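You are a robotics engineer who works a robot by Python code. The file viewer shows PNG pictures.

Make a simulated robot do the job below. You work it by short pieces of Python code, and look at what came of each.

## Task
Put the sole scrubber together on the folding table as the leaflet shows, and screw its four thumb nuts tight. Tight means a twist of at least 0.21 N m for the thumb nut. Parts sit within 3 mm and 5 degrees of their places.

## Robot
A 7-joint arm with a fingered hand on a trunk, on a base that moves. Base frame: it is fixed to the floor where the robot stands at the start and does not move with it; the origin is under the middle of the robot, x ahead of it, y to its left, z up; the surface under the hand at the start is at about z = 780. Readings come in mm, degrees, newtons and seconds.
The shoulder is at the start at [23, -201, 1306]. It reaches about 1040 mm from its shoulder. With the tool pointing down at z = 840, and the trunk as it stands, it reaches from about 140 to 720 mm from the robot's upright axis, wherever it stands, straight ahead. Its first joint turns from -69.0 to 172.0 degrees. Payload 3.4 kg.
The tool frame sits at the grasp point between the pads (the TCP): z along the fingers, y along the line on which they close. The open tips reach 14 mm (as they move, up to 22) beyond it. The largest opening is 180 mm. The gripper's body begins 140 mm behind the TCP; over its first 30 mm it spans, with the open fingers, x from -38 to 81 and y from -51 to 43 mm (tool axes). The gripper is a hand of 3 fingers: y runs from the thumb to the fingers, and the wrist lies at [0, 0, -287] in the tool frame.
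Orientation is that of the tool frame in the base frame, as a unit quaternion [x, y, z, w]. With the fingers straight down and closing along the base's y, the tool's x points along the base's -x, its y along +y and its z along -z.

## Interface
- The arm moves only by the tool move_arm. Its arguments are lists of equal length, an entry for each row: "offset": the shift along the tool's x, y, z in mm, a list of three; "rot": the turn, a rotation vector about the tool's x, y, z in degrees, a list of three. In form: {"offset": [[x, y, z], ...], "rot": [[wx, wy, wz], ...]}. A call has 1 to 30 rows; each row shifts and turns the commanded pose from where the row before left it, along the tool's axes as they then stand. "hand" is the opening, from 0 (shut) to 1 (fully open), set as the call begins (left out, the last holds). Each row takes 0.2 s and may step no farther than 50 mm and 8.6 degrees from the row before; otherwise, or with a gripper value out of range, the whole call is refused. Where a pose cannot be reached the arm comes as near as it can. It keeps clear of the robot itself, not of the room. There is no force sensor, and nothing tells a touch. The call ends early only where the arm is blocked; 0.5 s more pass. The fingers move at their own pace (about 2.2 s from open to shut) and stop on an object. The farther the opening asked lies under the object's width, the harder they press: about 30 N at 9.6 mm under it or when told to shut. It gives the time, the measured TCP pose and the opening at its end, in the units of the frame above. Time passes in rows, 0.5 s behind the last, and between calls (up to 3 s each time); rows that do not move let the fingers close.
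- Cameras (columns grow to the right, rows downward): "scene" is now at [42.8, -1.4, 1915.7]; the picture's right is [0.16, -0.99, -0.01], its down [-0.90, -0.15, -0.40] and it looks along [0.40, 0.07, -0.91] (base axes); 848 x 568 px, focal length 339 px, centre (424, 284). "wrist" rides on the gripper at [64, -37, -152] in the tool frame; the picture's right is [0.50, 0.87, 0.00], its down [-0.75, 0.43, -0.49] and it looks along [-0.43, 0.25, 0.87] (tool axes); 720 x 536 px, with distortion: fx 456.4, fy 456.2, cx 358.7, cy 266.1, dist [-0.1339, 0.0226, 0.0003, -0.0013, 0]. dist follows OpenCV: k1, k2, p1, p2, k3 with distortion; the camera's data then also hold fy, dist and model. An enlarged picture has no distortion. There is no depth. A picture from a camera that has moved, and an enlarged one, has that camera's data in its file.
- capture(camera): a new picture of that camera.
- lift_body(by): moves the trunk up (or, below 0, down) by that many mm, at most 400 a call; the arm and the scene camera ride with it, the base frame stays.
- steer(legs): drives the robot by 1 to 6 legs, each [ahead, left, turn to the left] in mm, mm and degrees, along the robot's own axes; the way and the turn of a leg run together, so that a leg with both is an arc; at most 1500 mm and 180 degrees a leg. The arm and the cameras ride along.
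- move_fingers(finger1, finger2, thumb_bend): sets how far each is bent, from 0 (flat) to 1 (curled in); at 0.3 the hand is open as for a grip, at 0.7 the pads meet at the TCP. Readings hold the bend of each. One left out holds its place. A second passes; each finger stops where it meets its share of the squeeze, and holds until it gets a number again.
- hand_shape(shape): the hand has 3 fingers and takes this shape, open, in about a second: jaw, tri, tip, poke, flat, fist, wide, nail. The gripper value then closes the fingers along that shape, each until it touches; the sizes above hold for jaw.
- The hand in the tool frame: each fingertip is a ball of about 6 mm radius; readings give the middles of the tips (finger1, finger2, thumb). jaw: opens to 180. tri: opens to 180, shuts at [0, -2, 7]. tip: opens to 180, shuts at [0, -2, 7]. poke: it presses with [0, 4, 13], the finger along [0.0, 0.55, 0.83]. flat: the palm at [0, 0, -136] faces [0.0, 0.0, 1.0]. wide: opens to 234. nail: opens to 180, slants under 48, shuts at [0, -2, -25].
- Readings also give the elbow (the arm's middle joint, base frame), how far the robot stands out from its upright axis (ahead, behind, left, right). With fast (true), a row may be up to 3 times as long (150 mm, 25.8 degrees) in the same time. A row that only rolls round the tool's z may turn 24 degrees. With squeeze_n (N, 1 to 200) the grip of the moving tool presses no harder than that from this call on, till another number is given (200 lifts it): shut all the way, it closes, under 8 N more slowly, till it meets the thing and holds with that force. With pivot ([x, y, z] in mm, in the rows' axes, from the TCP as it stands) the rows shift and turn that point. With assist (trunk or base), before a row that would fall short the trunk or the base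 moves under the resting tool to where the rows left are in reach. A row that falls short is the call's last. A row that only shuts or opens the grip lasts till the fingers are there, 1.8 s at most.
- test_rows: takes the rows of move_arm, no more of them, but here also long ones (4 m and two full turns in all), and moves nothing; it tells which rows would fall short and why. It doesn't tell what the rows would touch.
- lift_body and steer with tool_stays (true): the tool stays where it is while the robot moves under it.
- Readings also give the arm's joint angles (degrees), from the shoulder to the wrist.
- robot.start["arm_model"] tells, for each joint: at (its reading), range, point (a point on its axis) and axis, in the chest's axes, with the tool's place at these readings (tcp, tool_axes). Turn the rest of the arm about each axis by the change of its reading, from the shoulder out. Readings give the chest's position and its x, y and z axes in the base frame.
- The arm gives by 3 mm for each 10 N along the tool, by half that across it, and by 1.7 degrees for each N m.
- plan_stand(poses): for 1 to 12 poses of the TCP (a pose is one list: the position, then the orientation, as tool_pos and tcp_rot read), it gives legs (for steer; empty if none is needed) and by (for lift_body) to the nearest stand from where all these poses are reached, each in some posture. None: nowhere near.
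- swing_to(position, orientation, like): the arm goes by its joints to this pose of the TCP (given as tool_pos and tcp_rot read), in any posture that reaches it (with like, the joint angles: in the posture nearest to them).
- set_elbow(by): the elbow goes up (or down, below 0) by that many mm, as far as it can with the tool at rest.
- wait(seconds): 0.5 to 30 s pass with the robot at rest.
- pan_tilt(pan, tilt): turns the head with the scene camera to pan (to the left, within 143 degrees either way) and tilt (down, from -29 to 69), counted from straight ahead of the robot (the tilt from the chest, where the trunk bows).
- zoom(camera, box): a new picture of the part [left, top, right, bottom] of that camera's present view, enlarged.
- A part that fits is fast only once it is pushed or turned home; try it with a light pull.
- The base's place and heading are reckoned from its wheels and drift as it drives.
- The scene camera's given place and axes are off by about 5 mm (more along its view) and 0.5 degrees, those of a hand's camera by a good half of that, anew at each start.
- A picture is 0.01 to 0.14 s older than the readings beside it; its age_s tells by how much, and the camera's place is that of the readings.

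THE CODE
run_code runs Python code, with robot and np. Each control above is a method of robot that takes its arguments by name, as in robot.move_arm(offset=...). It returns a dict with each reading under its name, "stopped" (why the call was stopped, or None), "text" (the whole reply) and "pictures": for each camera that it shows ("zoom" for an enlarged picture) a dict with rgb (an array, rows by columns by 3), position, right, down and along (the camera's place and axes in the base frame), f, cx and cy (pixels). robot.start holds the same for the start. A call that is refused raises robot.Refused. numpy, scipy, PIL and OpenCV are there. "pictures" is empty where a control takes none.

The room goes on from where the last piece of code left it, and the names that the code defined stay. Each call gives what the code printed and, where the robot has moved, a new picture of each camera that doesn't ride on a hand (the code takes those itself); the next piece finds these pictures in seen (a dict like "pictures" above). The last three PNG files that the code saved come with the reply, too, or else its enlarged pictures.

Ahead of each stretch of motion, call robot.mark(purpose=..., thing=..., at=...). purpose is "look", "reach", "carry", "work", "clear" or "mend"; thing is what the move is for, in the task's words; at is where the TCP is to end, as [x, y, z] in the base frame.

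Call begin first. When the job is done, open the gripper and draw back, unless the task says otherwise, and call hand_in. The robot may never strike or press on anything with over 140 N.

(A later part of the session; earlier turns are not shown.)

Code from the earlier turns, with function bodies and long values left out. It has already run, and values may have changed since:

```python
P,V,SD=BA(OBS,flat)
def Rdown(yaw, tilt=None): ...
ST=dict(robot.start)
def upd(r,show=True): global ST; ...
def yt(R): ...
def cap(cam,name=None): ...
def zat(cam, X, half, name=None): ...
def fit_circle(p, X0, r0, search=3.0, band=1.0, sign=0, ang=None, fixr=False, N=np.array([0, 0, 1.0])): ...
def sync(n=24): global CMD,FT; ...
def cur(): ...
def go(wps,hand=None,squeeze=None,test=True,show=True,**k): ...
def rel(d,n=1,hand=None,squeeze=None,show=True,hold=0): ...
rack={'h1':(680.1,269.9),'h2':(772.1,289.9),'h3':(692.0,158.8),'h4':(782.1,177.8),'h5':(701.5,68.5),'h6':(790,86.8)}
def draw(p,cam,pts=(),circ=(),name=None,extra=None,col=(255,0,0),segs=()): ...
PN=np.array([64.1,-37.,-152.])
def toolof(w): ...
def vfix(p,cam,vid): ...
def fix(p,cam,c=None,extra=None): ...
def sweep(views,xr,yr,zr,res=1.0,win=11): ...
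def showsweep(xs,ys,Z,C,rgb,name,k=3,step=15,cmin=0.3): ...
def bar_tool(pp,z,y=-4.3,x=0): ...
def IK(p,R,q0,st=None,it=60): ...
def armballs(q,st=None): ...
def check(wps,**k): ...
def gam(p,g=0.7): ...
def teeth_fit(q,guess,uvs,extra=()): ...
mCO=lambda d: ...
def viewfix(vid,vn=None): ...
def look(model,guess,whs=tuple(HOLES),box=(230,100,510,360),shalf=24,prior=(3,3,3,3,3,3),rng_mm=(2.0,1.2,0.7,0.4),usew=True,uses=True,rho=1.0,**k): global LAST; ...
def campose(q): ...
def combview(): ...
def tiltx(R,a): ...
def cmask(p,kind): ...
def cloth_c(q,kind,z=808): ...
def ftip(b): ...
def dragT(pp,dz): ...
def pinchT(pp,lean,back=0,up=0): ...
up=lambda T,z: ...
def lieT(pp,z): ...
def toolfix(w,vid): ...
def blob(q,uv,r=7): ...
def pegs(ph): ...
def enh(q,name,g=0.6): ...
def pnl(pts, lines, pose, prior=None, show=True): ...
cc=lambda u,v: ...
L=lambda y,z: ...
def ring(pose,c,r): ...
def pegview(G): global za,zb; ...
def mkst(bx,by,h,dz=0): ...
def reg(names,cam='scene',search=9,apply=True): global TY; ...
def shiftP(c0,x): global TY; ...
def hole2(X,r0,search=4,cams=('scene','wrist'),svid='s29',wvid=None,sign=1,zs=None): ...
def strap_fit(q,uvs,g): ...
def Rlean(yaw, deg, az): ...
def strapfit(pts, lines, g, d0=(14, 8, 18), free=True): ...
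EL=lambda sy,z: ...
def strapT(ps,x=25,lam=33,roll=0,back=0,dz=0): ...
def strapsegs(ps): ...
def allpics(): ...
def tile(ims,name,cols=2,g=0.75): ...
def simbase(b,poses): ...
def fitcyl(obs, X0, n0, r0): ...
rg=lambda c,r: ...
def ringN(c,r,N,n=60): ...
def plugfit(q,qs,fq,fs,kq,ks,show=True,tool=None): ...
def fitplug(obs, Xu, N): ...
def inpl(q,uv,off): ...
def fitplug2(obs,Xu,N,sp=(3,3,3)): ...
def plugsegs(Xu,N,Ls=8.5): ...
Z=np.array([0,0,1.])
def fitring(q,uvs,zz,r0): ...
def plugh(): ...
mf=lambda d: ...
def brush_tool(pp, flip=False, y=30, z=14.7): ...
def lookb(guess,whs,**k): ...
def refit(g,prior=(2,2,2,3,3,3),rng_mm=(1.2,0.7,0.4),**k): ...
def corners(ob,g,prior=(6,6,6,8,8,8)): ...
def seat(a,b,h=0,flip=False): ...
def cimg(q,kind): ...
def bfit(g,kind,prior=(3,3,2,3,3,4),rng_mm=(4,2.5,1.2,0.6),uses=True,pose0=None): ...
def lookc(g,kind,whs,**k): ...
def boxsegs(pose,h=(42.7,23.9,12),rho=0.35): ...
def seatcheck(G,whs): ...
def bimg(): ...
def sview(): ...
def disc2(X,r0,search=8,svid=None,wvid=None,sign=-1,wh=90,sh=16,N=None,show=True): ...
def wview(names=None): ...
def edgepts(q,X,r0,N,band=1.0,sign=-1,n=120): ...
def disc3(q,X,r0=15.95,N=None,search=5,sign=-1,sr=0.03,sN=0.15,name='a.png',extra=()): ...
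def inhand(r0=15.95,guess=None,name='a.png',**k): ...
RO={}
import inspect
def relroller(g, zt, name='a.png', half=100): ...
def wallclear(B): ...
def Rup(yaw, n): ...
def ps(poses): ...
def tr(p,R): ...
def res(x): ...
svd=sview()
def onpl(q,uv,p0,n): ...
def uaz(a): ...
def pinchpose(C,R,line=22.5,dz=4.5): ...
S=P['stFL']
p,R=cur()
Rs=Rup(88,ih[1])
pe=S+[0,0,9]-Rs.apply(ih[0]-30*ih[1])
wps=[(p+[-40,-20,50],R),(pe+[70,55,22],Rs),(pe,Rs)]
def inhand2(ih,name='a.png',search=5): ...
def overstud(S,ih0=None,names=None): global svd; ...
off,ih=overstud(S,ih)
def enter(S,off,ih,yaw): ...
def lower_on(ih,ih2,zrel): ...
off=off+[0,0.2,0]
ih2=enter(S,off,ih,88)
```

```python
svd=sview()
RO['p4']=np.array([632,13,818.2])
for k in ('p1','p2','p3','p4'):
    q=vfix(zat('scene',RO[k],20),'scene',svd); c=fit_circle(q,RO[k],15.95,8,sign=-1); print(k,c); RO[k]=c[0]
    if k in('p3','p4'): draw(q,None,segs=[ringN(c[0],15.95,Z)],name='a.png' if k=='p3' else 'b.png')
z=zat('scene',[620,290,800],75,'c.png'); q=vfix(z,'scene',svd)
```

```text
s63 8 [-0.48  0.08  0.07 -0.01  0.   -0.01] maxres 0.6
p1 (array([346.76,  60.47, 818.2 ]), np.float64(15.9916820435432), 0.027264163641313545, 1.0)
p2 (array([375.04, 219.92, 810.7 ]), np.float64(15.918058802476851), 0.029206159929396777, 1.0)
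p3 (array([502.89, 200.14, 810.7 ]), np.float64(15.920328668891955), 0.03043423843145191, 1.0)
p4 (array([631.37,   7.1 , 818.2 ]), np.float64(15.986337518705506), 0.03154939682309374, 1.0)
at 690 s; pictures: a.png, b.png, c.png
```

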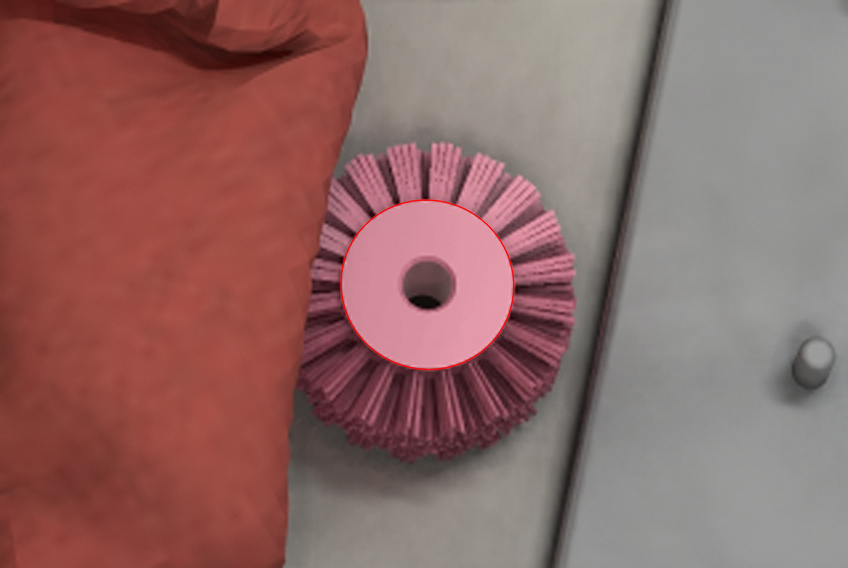

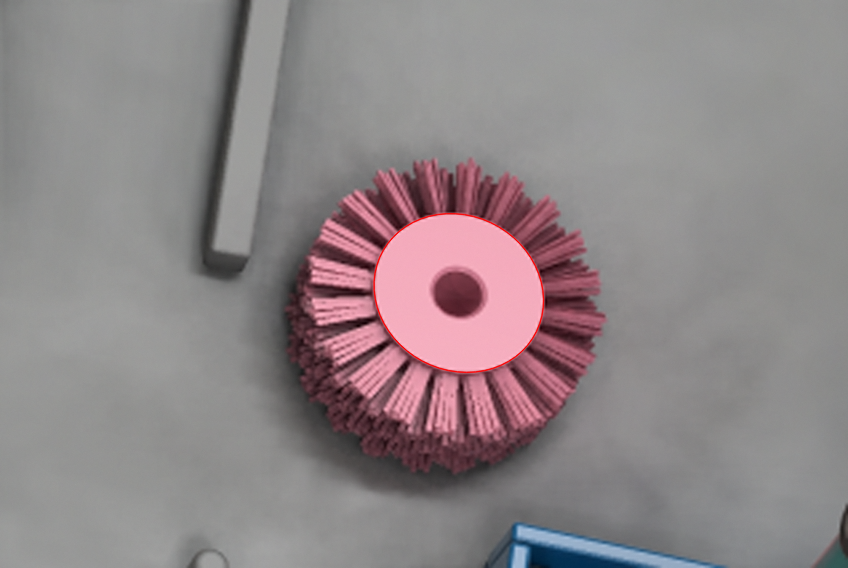

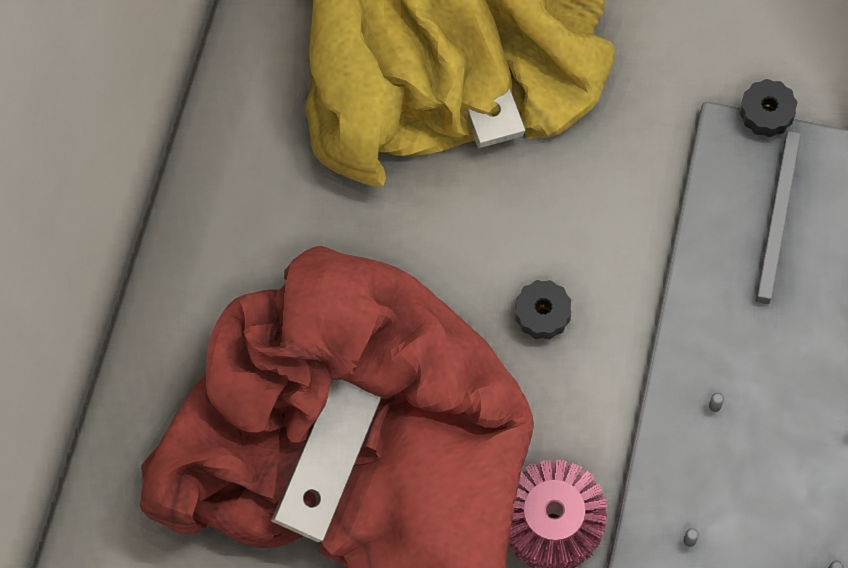

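```python
p,R=cur(); X=RO['p4']
robot.mark(purpose='clear',thing='green roller',at=[float(p[0]),float(p[1]),950.0])
rel([0,0,0],1,hand=0.39); print(inhand2(ih2,name=None,search=3)[0])
robot.mark(purpose='reach',thing='pink roller',at=[float(X[0]),float(X[1]),812.0])
wps=[([p[0],p[1],955],R),([X[0]-40,X[1]-8,945],Rlean(108,5,118)),([X[0],X[1],862],Rdown(116.5))]
check(wps,blend=25)
w=cap('wrist','a.png')
```

```text
t 690.7 stop None pos [482.2, -21.6, 866.8] yaw/tilt (87.86, [18.72, 8.12, 0.0]) gap 73.2 bend [0.56, 0.4, 0.59] 
  tips [[30.0, 20.7, 7.4], [-65.3, 36.9, 7.9], [-0.2, -32.8, 8.5]] 
  q [46.8, 76.9, -46.7, 124.6, -81.5, 85.2, 45.6] elb [284.8, -376.2, 1108.9] base [148.8, 194.5, -0.1] chest [175.0, 188.5, 1177.7]
  cmd [482.61 -21.58 866.  ] (88.0, [18.73, 7.97, 0.0]) meas-cmd [-0.41 -0.02  0.8 ] [-0.02  0.19 -0.11]
[15.1  -6.83 -5.11]
rows 10 q end [  66.   49.  -56.  108. -105.  106.   25.] err 0.1 clear {'right': (265, 'elbow'), 'left': (390, 'wrist'), 'far': (231, 'wrist'), 'table': (201, 'cam')} | every row is in reach
at 691 s; pictures: scene, a.png
```

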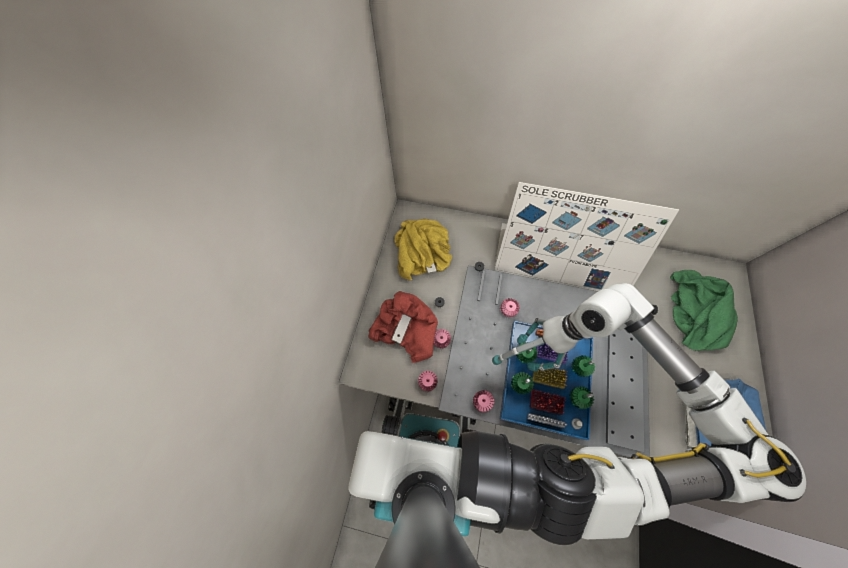

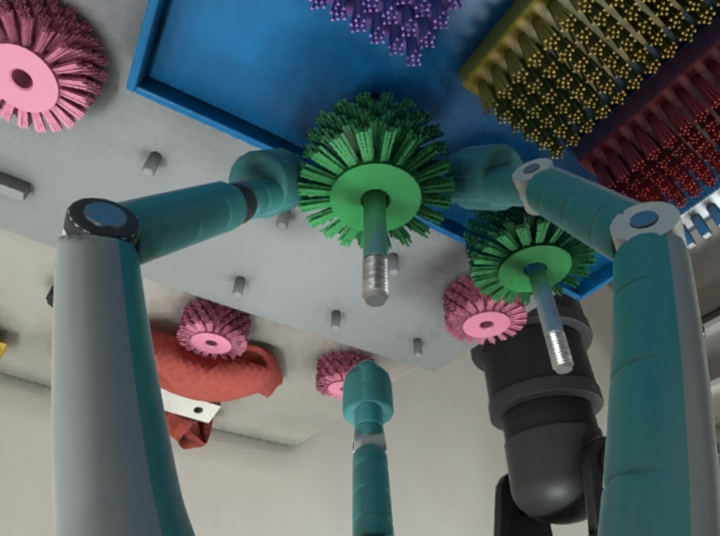

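```python
zw=zat('wrist',[S[0],S[1],860],200,'a.png'); i3=inhand2((ih2[0]-5*ih2[1],ih2[1]),name='b.png',search=5); print(i3, (i3[0]-ih2[0])@ih2[1])
```

```text
(array([15.11, -6.84, -5.16]), array([-0.31,  0.16, -0.94]), 0.021997358355882568) 0.15485430638537973
at 691 s; pictures: a.png, b.png
```

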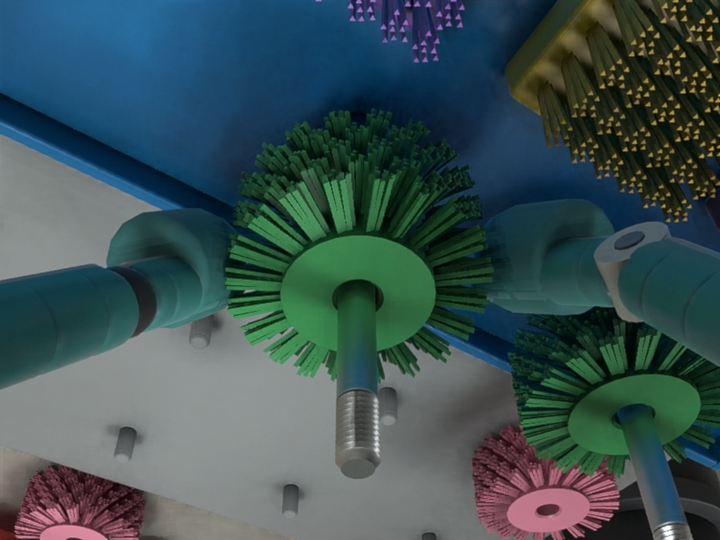

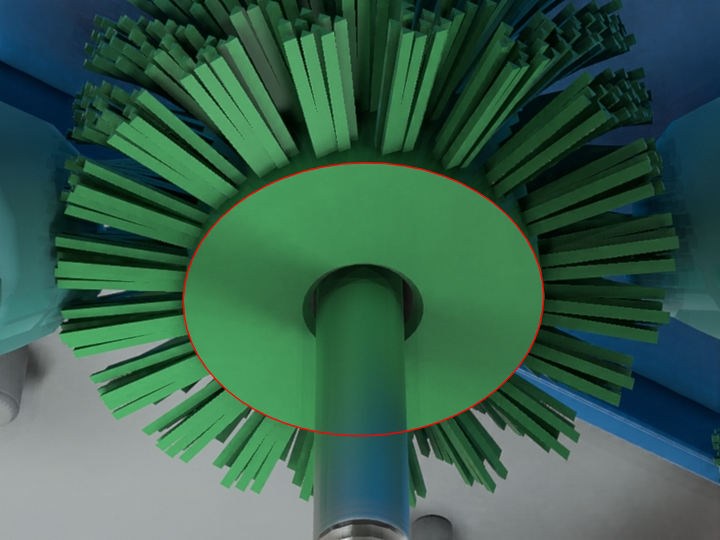

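```python
upd(robot.move_fingers(finger1=0.53,finger2=0.53,thumb_bend=0.53))
i3=inhand2((ih2[0]-5*ih2[1],ih2[1]),name='b.png',search=5); dz=(i3[0]-ih2[0])@ih2[1]; print(i3,dz)
assert dz<-2
go(wps,blend=25)
r=robot.lift_body(by=240,tool_stays=True); upd(r); sync()
Xc=relroller(X,818.2); print(Xc); w=cap('wrist','b.png')
```

```text
t 691.6 stop None pos [481.9, -22.0, 866.6] yaw/tilt (87.78, [18.58, 8.12, 0.0]) gap 63.1 bend [0.53, 0.53, 0.53] 
  tips [[39.1, 22.5, 7.5], [-38.7, 22.0, 6.3], [0.4, -43.9, 6.7]] 
  q [46.8, 77.0, -46.7, 124.6, -81.6, 85.2, 45.6] elb [286.8, -375.3, 1111.4] base [148.8, 194.5, -0.1] chest [174.9, 188.4, 1177.7]
(array([16.1 , -7.97,  0.11]), array([-0.31,  0.15, -0.94]), 0.019838043256505955) -5.265773776765056
t 694.2 stop None pos [632.1, 6.2, 861.2] yaw/tilt (116.66, [0.16, 0.04, 0.0]) gap 62.7 bend [0.53, 0.53, 0.53] 
  tips [[39.1, 22.5, 7.5], [-38.7, 22.0, 6.3], [0.4, -43.9, 6.7]] 
  q [74.2, 51.8, -66.7, 108.0, -100.4, 100.1, 26.5] elb [444.3, -290.5, 1095.7] base [148.8, 194.4, -0.1] chest [177.3, 189.2, 1178.1]
  cmd [631.37   7.1  862.  ] (116.5, [0.0, 0.0, 0.0]) meas-cmd [ 0.73 -0.9  -0.8 ] [0.16 0.04 0.16]
t 698.2 stop None pos [630.9, 6.9, 861.5] yaw/tilt (116.5, [0.06, 0.1, 0.0]) gap 62.7 bend [0.53, 0.53, 0.53] 
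  tips [[39.1, 22.5, 7.5], [-38.7, 22.0, 6.3], [0.4, -43.9, 6.7]] 
  q [54.4, 44.9, -78.2, 88.9, -115.0, 76.0, 18.3] elb [412.6, -257.7, 1251.8] base [148.8, 194.5, -0.1] chest [151.4, 186.9, 1417.5]
CMD [631.19   7.15 862.35] (116.48, [-0.05, 0.04, 0.0]) res 0.27 FT [[39.0, 23.0, 7.0], [-39.0, 22.1, 7.0], [-0.0, -44.9, 7.0]]
seen [629.85   9.39 818.18] [ 0. -0.  1.] 110 0.018 level fit [629.85   9.38 818.2 ] 15.96 tool by cam [629.51   9.13 861.54] cmd [631.19   7.15 862.35]
[631.54   7.41 818.99]
at 698 s; pictures: scene, a.png, b.png
```

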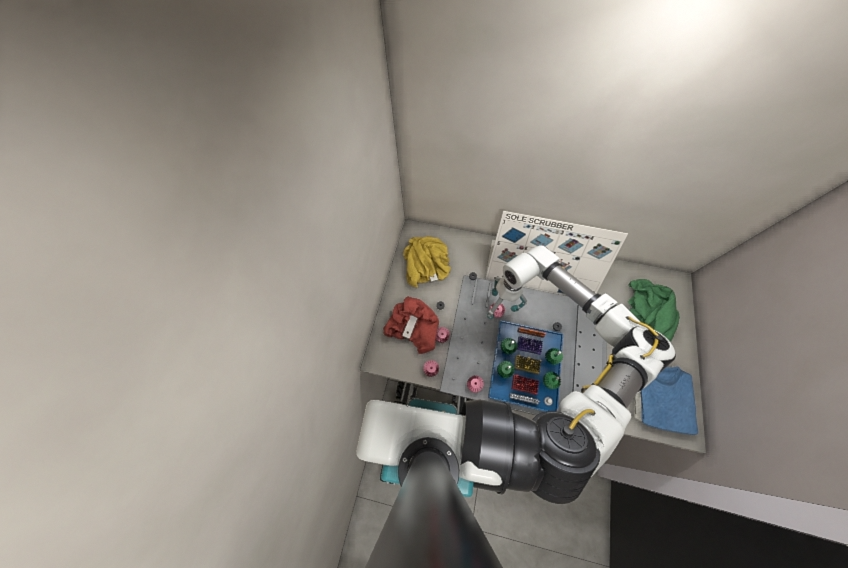

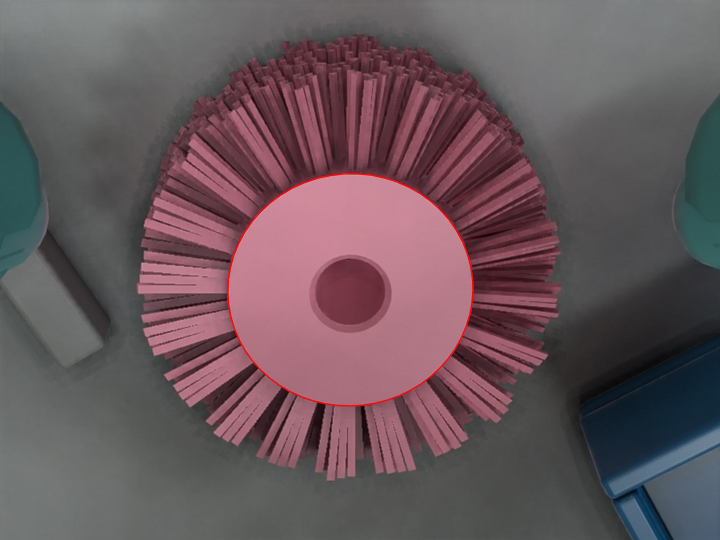

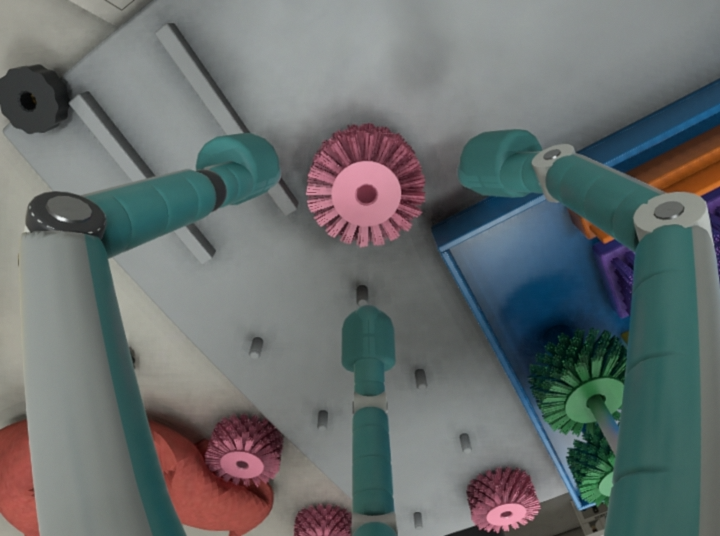

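```python
def pick_roller(Xc,R,hand=None):
    go([([Xc[0],Xc[1],Xc[2]-6.3],R)],v=25,hand=hand)
    rel([0,0,0],1,hand=0.22,squeeze=20,hold=1)
    ih=inhand(); print(ih,ST['finger_gap']); return ih
ih=pick_roller(Xc,Rdown(116.5),hand=0.36)
assert 47<ST['finger_gap']<54 and abs(ih[0][2]+7)<2.5
S=P['stFR']; p,R=cur()
wps=[([p[0],p[1],870],R),([p[0]-40,p[1]-50,950],R),([S[0]+25,S[1]+30,958],R),([S[0]-1,S[1]-0.7,S[2]+31.5],R)]
check(wps,blend=25)
robot.mark(purpose='carry',thing='pink roller',at=[float(S[0]),float(S[1]),885.5])
go(wps,blend=25); off,ih=overstud(S,ih)
```

```text
t 699.7 stop None pos [630.7, 8.7, 813.0] yaw/tilt (116.5, [0.06, 0.1, 0.0]) gap 64.6 bend [0.56, 0.56, 0.55] 
  tips [[32.7, 18.6, 7.6], [-34.1, 19.3, 7.7], [0.4, -38.8, 6.1]] 
  q [51.2, 42.3, -79.1, 83.2, -117.0, 71.5, 16.5] elb [412.7, -242.2, 1234.0] base [148.8, 194.5, -0.1] chest [151.5, 186.9, 1417.5]
  cmd [631.54   7.41 812.69] (116.5, [0.0, 0.0, 0.0]) meas-cmd [-0.84  1.29  0.31] [ 0.06  0.1  -0.  ]
t 700.9 stop None pos [630.6, 8.4, 812.6] yaw/tilt (116.5, [0.06, 0.1, 0.0]) gap 50.6 bend [0.59, 0.6, 0.59] 
  tips [[26.4, 16.1, 7.4], [-26.5, 14.8, 6.6], [-0.6, -29.6, 6.2]] 
  q [51.2, 42.3, -79.1, 83.2, -117.0, 71.4, 16.5] elb [413.1, -243.4, 1230.1] base [148.8, 194.5, -0.1] chest [151.5, 186.9, 1417.5]
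  cmd [631.54   7.41 812.69] (116.5, [0.0, 0.0, 0.0]) meas-cmd [-0.94  0.99 -0.09] [ 0.06  0.1  -0.  ]
(array([ 1.18,  1.49, -6.13]), array([ 0.  ,  0.03, -1.  ]), 0.01850595633875507) 50.6
rows 11 q end [  49.   86.  -78.  114. -105.   66.    5.] err 0.2 clear {'right': (247, 'elbow'), 'left': (392, 'wrist'), 'far': (235, 'wrist'), 'table': (171, 'hand')} | every row is in reach
t 703.7 stop None pos [476.6, -193.0, 941.6] yaw/tilt (116.5, [0.06, 0.1, 0.0]) gap 50.8 bend [0.59, 0.6, 0.59] 
  tips [[26.7, 15.0, 6.0], [-25.2, 14.2, 6.3], [-0.6, -29.6, 6.2]] 
  q [47.7, 85.3, -75.4, 114.4, -105.5, 66.6, 5.8] elb [220.6, -387.0, 1381.3] base [148.7, 194.5, -0.1] chest [148.7, 184.3, 1416.1]
  cmd [ 477.81 -193.94  939.93] (116.5, [0.0, 0.0, 0.0]) meas-cmd [-1.21  0.94  1.67] [ 0.06  0.1  -0.  ]
s64 ['h1', 'h2', 'stFL', 'stNL'] [0.01 0.1  0.05 0.   0.01 0.01] maxres 0.2
w65 ['h1', 'stNR'] [ 0.36 -0.96  0.54 -0.04 -0.03 -0.06] maxres 0.1
inhand (array([ 2.04,  1.61, -6.24]), array([ 0.01,  0.02, -1.  ]), 0.018521135762952667) 
 top [ 475.9  -195.37  946.92] [-0.01 -0.02  1.  ] bottom-stud [-2.48 -1.44  8.49]  top-stud [-2.92 -2.13 38.48]
 scene-wrist [-0.21  0.11 -0.  ] (np.float64(15.970434893506509), 0.028838528115999656, 0.9722222222222222)
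at 704 s; pictures: scene, c.png, a.png, b.png
```

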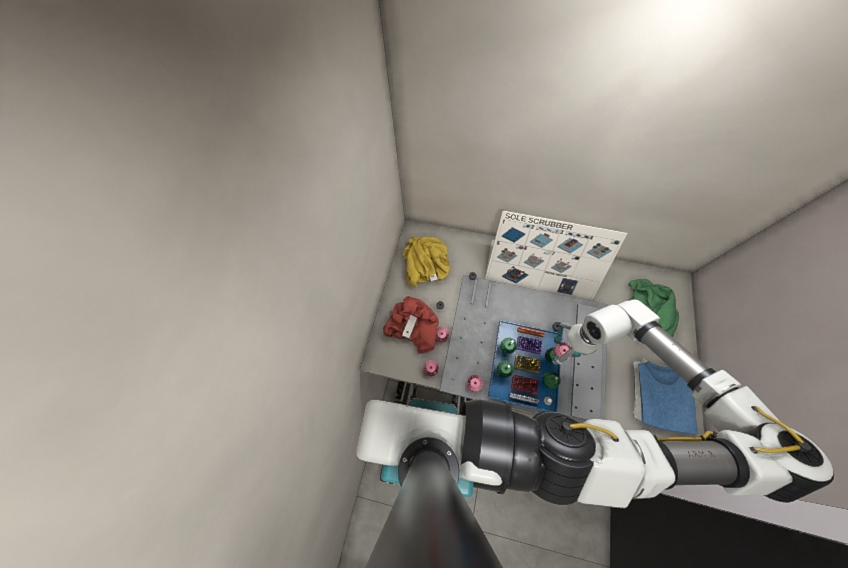

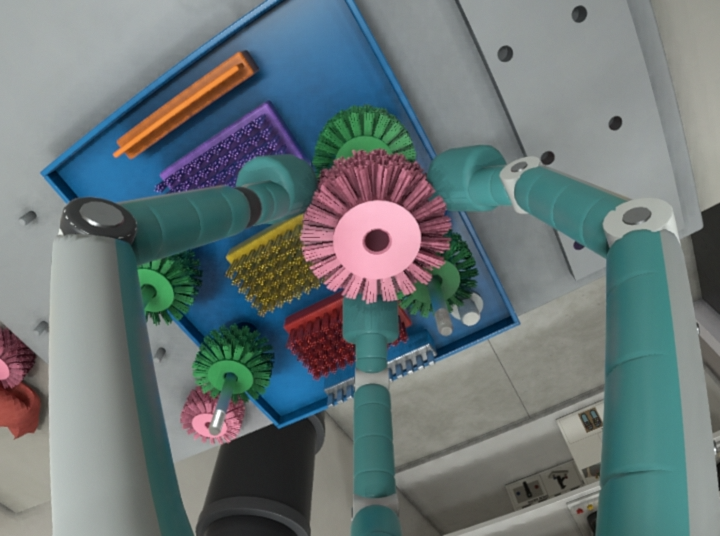

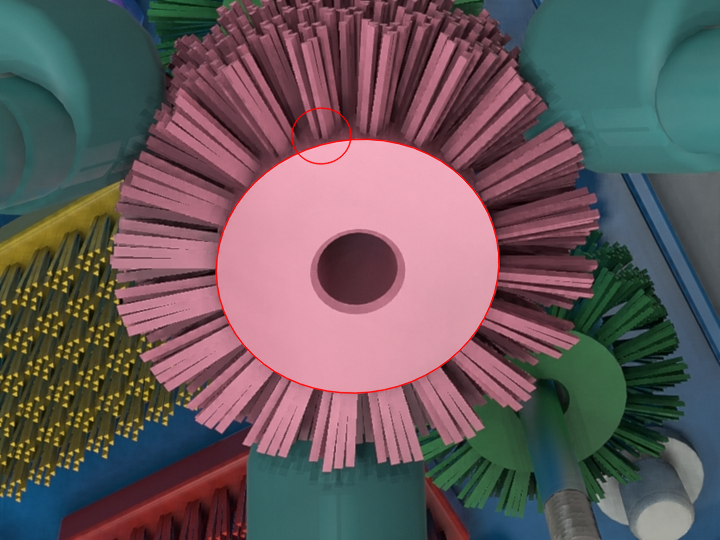

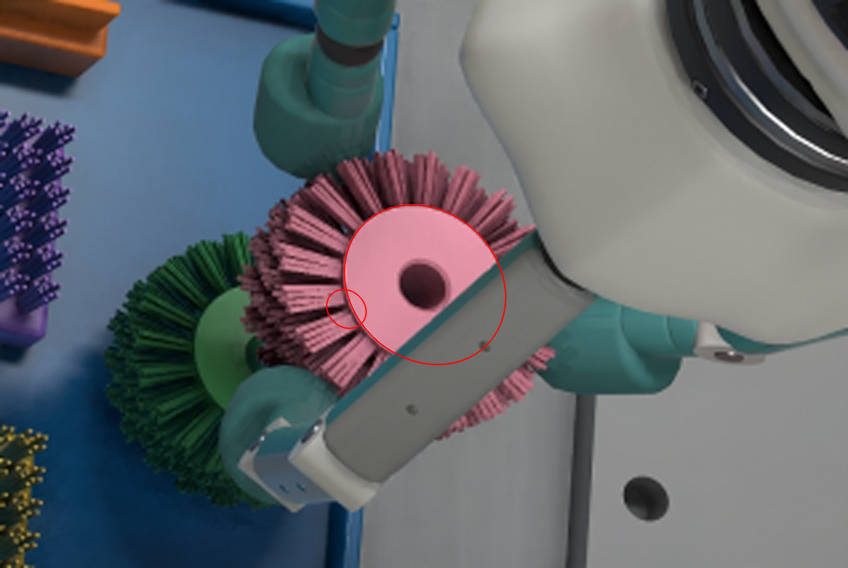

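```python
ih2=enter(S,off+[-0.1,0.05,0],ih,116.5); lower_on(ih,ih2,886.0)
p,R=cur(); robot.mark(purpose='clear',thing='pink roller',at=[float(p[0]),float(p[1]),945.0])
rel([0,0,0],1,hand=0.37); print(ST['bend'])
i3=inhand2((ih2[0]-3*ih2[1],ih2[1]),name='b.png',search=5); print(i3)
X=RO['p1']
wps=[([p[0],p[1],945],R),([p[0]-10,p[1]+50,950],Rdown(108)),([400,10,945],Rdown(68)),([X[0]+8,X[1],905],Rdown(56.5)),([X[0],X[1],862],Rdown(56.5))]
check(wps,blend=20)
```

```text
t 705.0 stop None pos [481.0, -192.0, 924.1] yaw/tilt (116.4, [-1.36, 0.85, 0.0]) gap 50.8 bend [0.59, 0.6, 0.59] 
  tips [[26.7, 15.0, 6.0], [-25.2, 14.2, 6.3], [-0.6, -29.6, 6.2]] 
  q [47.0, 82.6, -75.9, 112.8, -108.0, 67.6, 7.4] elb [234.8, -383.4, 1368.2] base [148.8, 194.5, -0.1] chest [148.9, 184.4, 1416.1]
  cmd [ 480.79 -192.05  923.39] (116.5, [-1.21, 0.96, 0.0]) meas-cmd [0.21 0.05 0.71] [-0.16 -0.11 -0.1 ]
(array([ 2.05,  1.46, -6.26]), array([ 0.01,  0.02, -1.  ]), 0.016159921095070473)
t 706.3 stop None pos [480.0, -192.0, 887.3] yaw/tilt (116.4, [-1.11, 0.82, 0.0]) gap 50.9 bend [0.59, 0.6, 0.59] 
  tips [[27.9, 16.2, 7.4], [-25.2, 14.2, 6.3], [-0.6, -29.6, 6.2]] 
  q [44.3, 79.9, -77.3, 109.1, -110.2, 63.9, 7.3] elb [241.8, -376.1, 1350.8] base [148.8, 194.5, -0.1] chest [149.5, 185.7, 1417.1]
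  cmd [ 480.79 -192.05  886.  ] (116.5, [-1.21, 0.96, 0.0]) meas-cmd [-0.79  0.05  1.3 ] [ 0.1  -0.14 -0.1 ]
(array([ 1.87,  1.52, -6.37]), array([ 0.01,  0.02, -1.  ]), 0.017478374900514737)
t 707.5 stop None pos [480.3, -193.7, 886.0] yaw/tilt (116.4, [-1.15, 0.98, 0.0]) gap 66.7 bend [0.55, 0.55, 0.55] 
  tips [[34.8, 19.8, 7.5], [-33.8, 19.3, 6.7], [0.1, -38.7, 7.3]] 
  q [44.2, 80.0, -77.3, 108.9, -110.1, 63.8, 7.0] elb [241.8, -376.1, 1350.8] base [148.8, 194.4, -0.1] chest [149.5, 185.2, 1417.1]
  cmd [ 480.79 -192.05  886.  ] (116.5, [-1.21, 0.96, 0.0]) meas-cmd [-0.49 -1.65  0.  ] [ 0.06  0.02 -0.1 ]
[0.55, 0.55, 0.55]
(array([ 0.4 , -0.36, -1.1 ]), array([ 0.01,  0.03, -1.  ]), 0.01977283330145152)
rows 14 q end [  34.   52.  -80.  132. -139.   86.  112.] err 0.2 clear {'right': (249, 'elbow'), 'left': (359, 'wrist'), 'far': (374, 'cam'), 'table': (203, 'hand')} | every row is in reach
at 708 s; pictures: scene, a.png, b.png
```

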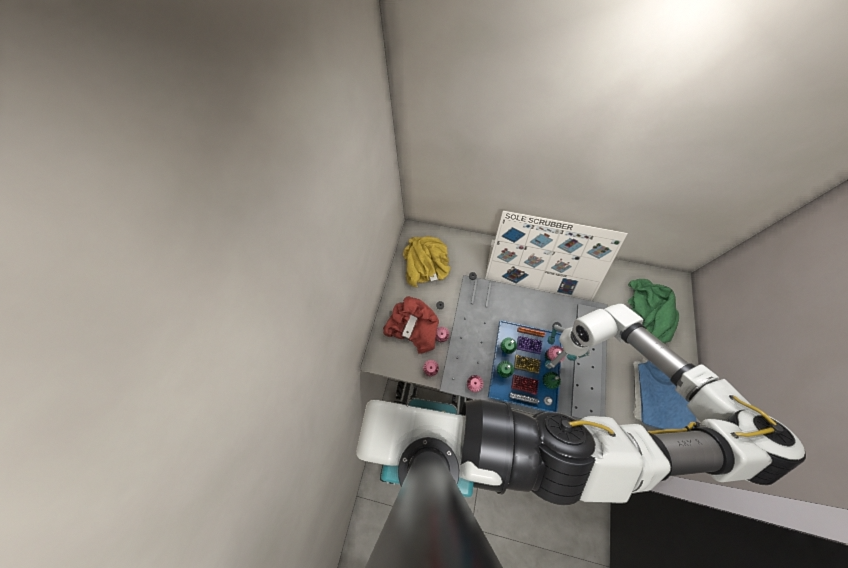

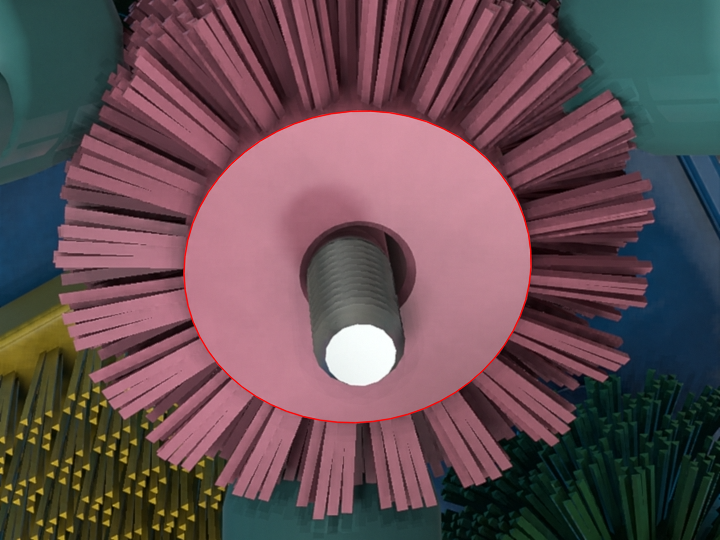

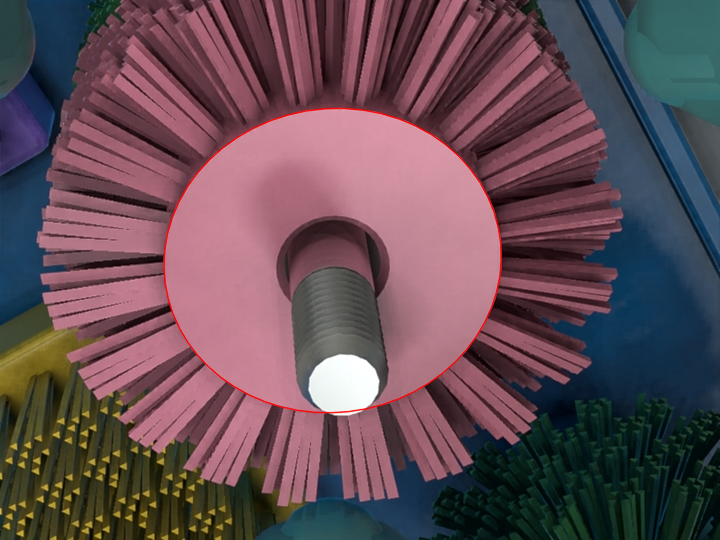

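```python
w_=cap('wrist'); pT,RT=toolof(w_); g=pT+RT.apply(i3[0]); q_=fix(zat('wrist',g+[0,0,8],90),'wrist'); X3,N3,_,_=disc3(q_,g,name=None)
c=fit_circle(q_,X3+[0,0,20],3.0,3,sign=-1); o=np.array(q_['position']); d=c[0]-o
t=((X3-o)[:2]@d[:2])/(d[:2]@d[:2]); print('top',X3,'stud tip',o+t*d,'protrusion',(o+t*d-X3)[2],c[1:])
robot.mark(purpose='reach',thing='pink roller',at=[float(X[0]),float(X[1]),812.0])
go(wps,blend=20); Xc=relroller(X,818.2); print(Xc); w=cap('wrist','b.png')
```

```text
top [ 478.09 -193.81  888.64] stud tip [ 478.24 -193.51  910.97] protrusion 22.325800163174108 (np.float64(3.0092670192615643), 0.007277819837603038, 1.0)
t 710.8 stop None pos [345.6, 60.0, 863.4] yaw/tilt (56.56, [-0.05, -0.16, -0.0]) gap 66.7 bend [0.55, 0.55, 0.55] 
  tips [[34.8, 19.8, 7.5], [-33.8, 19.3, 6.7], [0.1, -38.7, 7.3]] 
  q [34.5, 51.9, -81.6, 131.3, -139.1, 85.4, 112.8] elb [321.1, -287.5, 1204.8] base [148.8, 194.5, -0.1] chest [149.3, 187.0, 1418.5]
  cmd [346.76  60.47 862.  ] (56.5, [0.0, 0.0, 0.0]) meas-cmd [-1.16 -0.47  1.4 ] [-0.05 -0.16  0.06]
seen [345.56  60.84 818.13] [-0.  0.  1.] 120 0.022 level fit [345.57  60.82 818.2 ] 15.94 tool by cam [344.25  61.26 862.95] cmd [346.76  60.47 862.  ]
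[348.06  60.05 817.18]
at 711 s; pictures: scene, a.png, b.png
```

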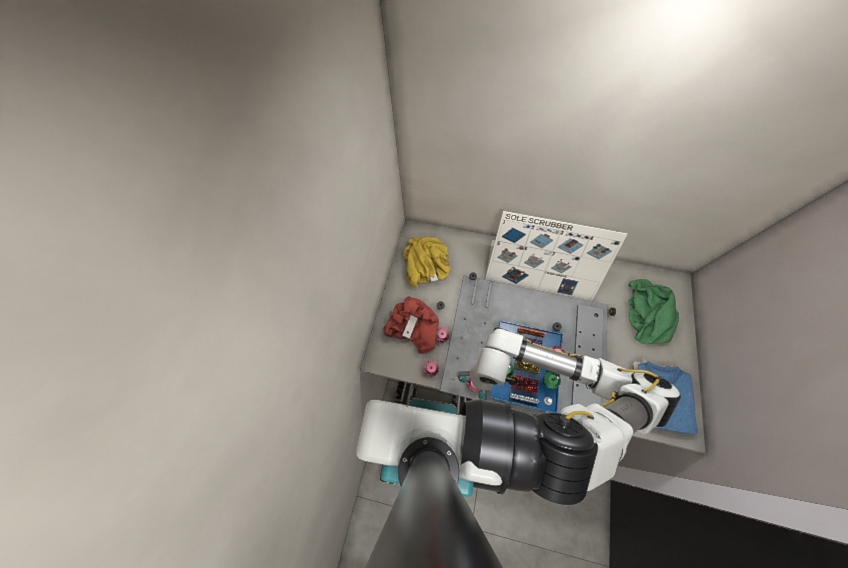

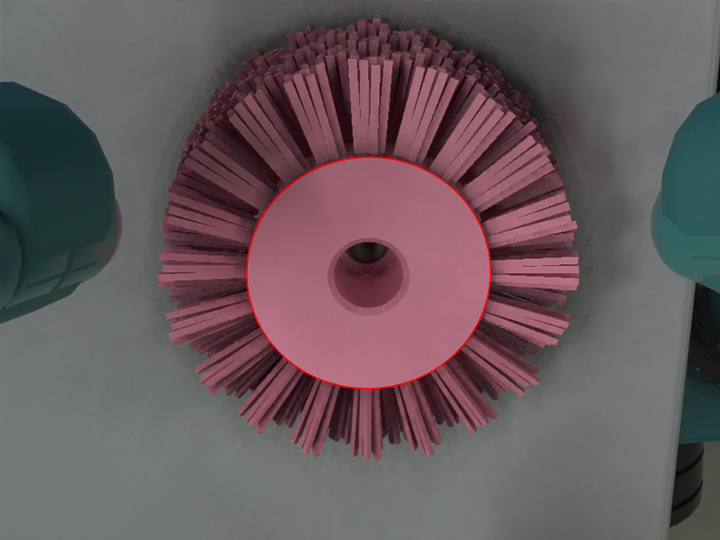

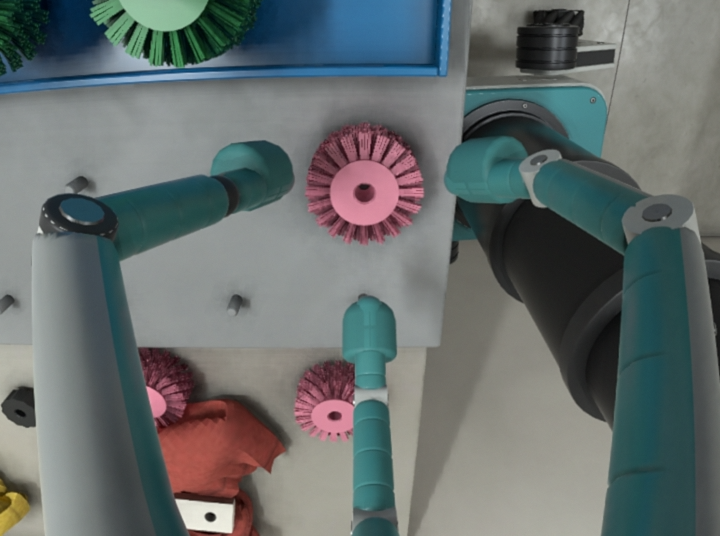

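```python
ih=pick_roller(Xc,Rdown(56.5))
assert 47<ST['finger_gap']<54 and abs(ih[0][2]+7)<2.5
S=P['stNL']; p,R=cur(); pe=S+[0,0,9]-R.apply(ih[0]-30*ih[1])
wps=[([p[0],p[1],865],R),([p[0]+22,p[1]-8,935],R),(pe+[-8,30,12],R),(pe,R)]
check(wps,blend=18)
robot.mark(purpose='carry',thing='pink roller',at=[float(S[0]),float(S[1]),882.0])
go(wps,blend=18,v=35); off,ih=overstud(S,ih)
```

```text
t 712.3 stop None pos [347.9, 59.8, 812.3] yaw/tilt (56.62, [0.0, 0.0, 0.0]) gap 66.7 bend [0.55, 0.55, 0.55] 
  tips [[34.8, 19.8, 7.5], [-33.8, 19.3, 6.7], [0.1, -38.7, 7.3]] 
  q [32.2, 50.1, -84.2, 123.9, -142.8, 79.4, 111.0] elb [318.4, -279.8, 1190.3] base [148.8, 194.5, -0.1] chest [149.2, 187.0, 1418.9]
  cmd [348.06  60.05 810.88] (56.5, [0.0, 0.0, 0.0]) meas-cmd [-0.16 -0.25  1.42] [ 0.   -0.    0.12]
t 713.6 stop None pos [347.9, 59.6, 811.9] yaw/tilt (56.56, [-0.15, -0.21, -0.0]) gap 50.2 bend [0.59, 0.6, 0.59] 
  tips [[25.7, 15.9, 6.5], [-26.6, 15.4, 6.3], [0.2, -27.9, 5.9]] 
  q [32.1, 50.1, -84.2, 123.9, -142.9, 79.3, 111.0] elb [318.4, -279.8, 1190.3] base [148.8, 194.5, -0.1] chest [149.3, 187.1, 1418.9]
  cmd [348.06  60.05 810.88] (56.5, [0.0, 0.0, 0.0]) meas-cmd [-0.16 -0.45  1.02] [-0.15 -0.21  0.06]
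(array([ 1.73,  1.11, -8.41]), array([ 0.01,  0.03, -1.  ]), 0.02124221280837446) 50.2
rows 8 q end [  43.   70.  -74.  133. -121.   80.   98.] err 0.2 clear {'right': (284, 'elbow'), 'left': (358, 'wrist'), 'far': (447, 'wrist'), 'table': (166, 'hand')} | every row is in reach
t 716.0 stop None pos [406.0, -30.4, 939.2] yaw/tilt (56.56, [-0.05, -0.16, -0.0]) gap 50.2 bend [0.59, 0.6, 0.59] 
  tips [[26.6, 16.1, 6.3], [-26.4, 16.3, 5.6], [0.2, -27.9, 5.9]] 
  q [42.4, 69.3, -73.5, 133.2, -121.5, 80.6, 97.9] elb [285.3, -356.0, 1304.6] base [148.8, 194.5, -0.1] chest [150.2, 187.0, 1418.8]
  cmd [405.46 -31.2  938.98] (56.5, [0.0, 0.0, 0.0]) meas-cmd [0.54 0.8  0.22] [-0.05 -0.16  0.06]
s66 ['h1', 'h2', 'stFL', 'stFR', 'stNR'] [ 0.17  0.07  0.1  -0.    0.01 -0.  ] maxres 0.5
w67 ['stNL'] [-2.28  2.63  0.22  0.07  0.06  0.01] maxres 0.1
inhand (array([ 2.31,  1.06, -8.38]), array([ 0.01,  0.03, -1.  ]), 0.018344115481357726) 
 top [405.68 -29.04 949.04] [-0.03  0.    1.  ] bottom-stud [ 2.2   3.27 10.65]  top-stud [ 1.3   3.27 40.64]
 scene-wrist [-3.24 -2.73 -0.1 ] (np.float64(15.9567084341023), 0.02441083845754638, 1.0)
at 716 s; pictures: scene, c.png, a.png, b.png
```

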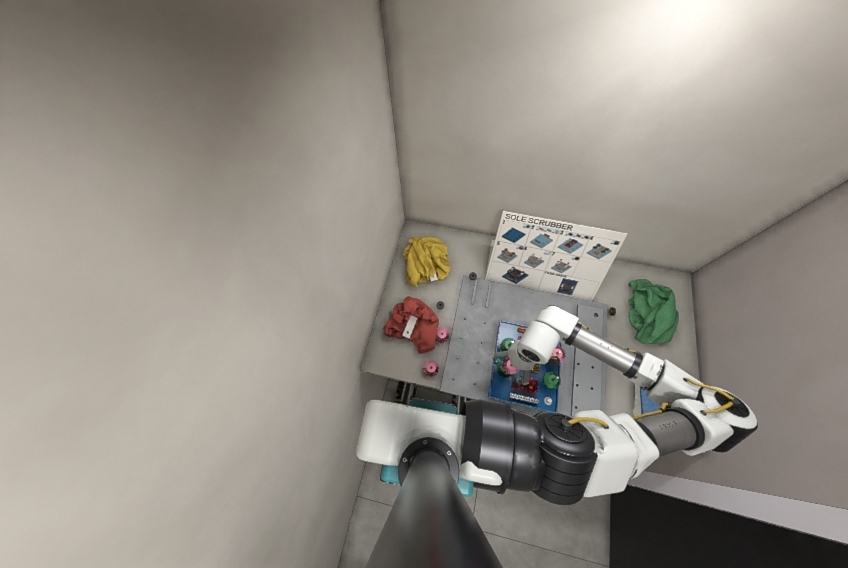

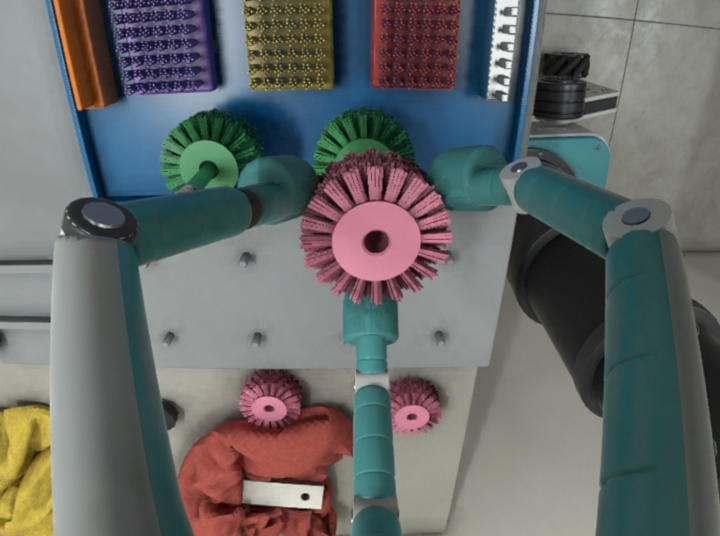

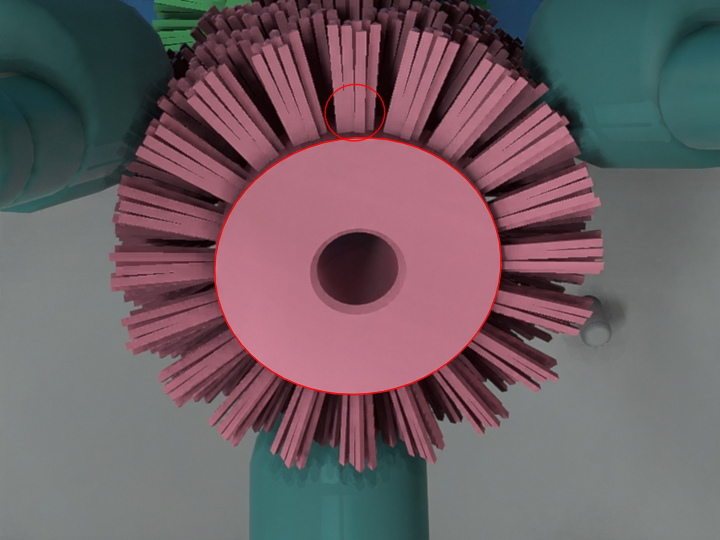

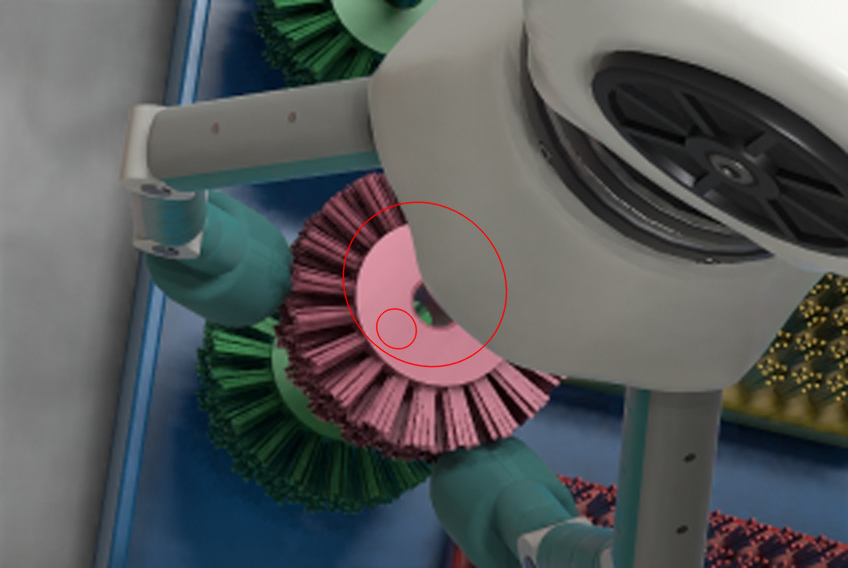

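```python
def overstud(S,ih0=None,names=None):
    global svd
    ih=inhand2(ih0,name=None) if ih0 is not None else inhand(name=None); w_=cap('wrist','c.png'); pT,RT=toolof(w_); X=pT+RT.apply(ih[0])
    names=list(rack)+[k for k in ('stFL','stFR','stNL','stNR') if np.linalg.norm(P[k]-S)>20]
    svd=sview(); wv=wview(names); qw=vfix(zat('wrist',X,110),'wrist',wv); X3,N3,n_,e_=disc3(qw,X,N=RT.apply(ih[1]),name='a.png',extra=[ringN(S,4,Z)])
    qs=vfix(zat('scene',X3,18),'scene',svd); c=fit_circle(qs,X3,15.95,4,sign=-1,N=N3); print(' scene-wrist',c[0]-X3,c[1:])
    if c[3]>0.85 and abs(c[1]-15.95)<0.15: X3=X3+0.75*(c[0]-X3)
    off=X3-30*N3-S; print('inhand',ih,'\n top',X3,N3,'bottom-stud',off,' top-stud',X3-S)
    draw(qs,None,segs=[ringN(X3,15.95,N3),ringN(S,4,Z)],name='b.png')
    return off,ih
off,ih=overstud(S,ih)
```

```text
s68 ['h1', 'h2', 'stFL', 'stFR', 'stNR'] [ 0.17  0.07  0.1  -0.    0.01 -0.  ] maxres 0.5
w69 no holes
 scene-wrist [-0.39 -0.54 -0.01] (np.float64(15.977551596724922), 0.03744873008824674, 1.0)
inhand (array([ 2.3 ,  1.07, -8.36]), array([ 0.01,  0.03, -1.  ]), 0.018367058515027068) 
 top [402.78 -31.87 947.87] [-0.03  0.    1.  ] bottom-stud [-0.74  0.38  9.49]  top-stud [-1.6   0.44 39.47]
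at 716 s; pictures: c.png, a.png, b.png
```

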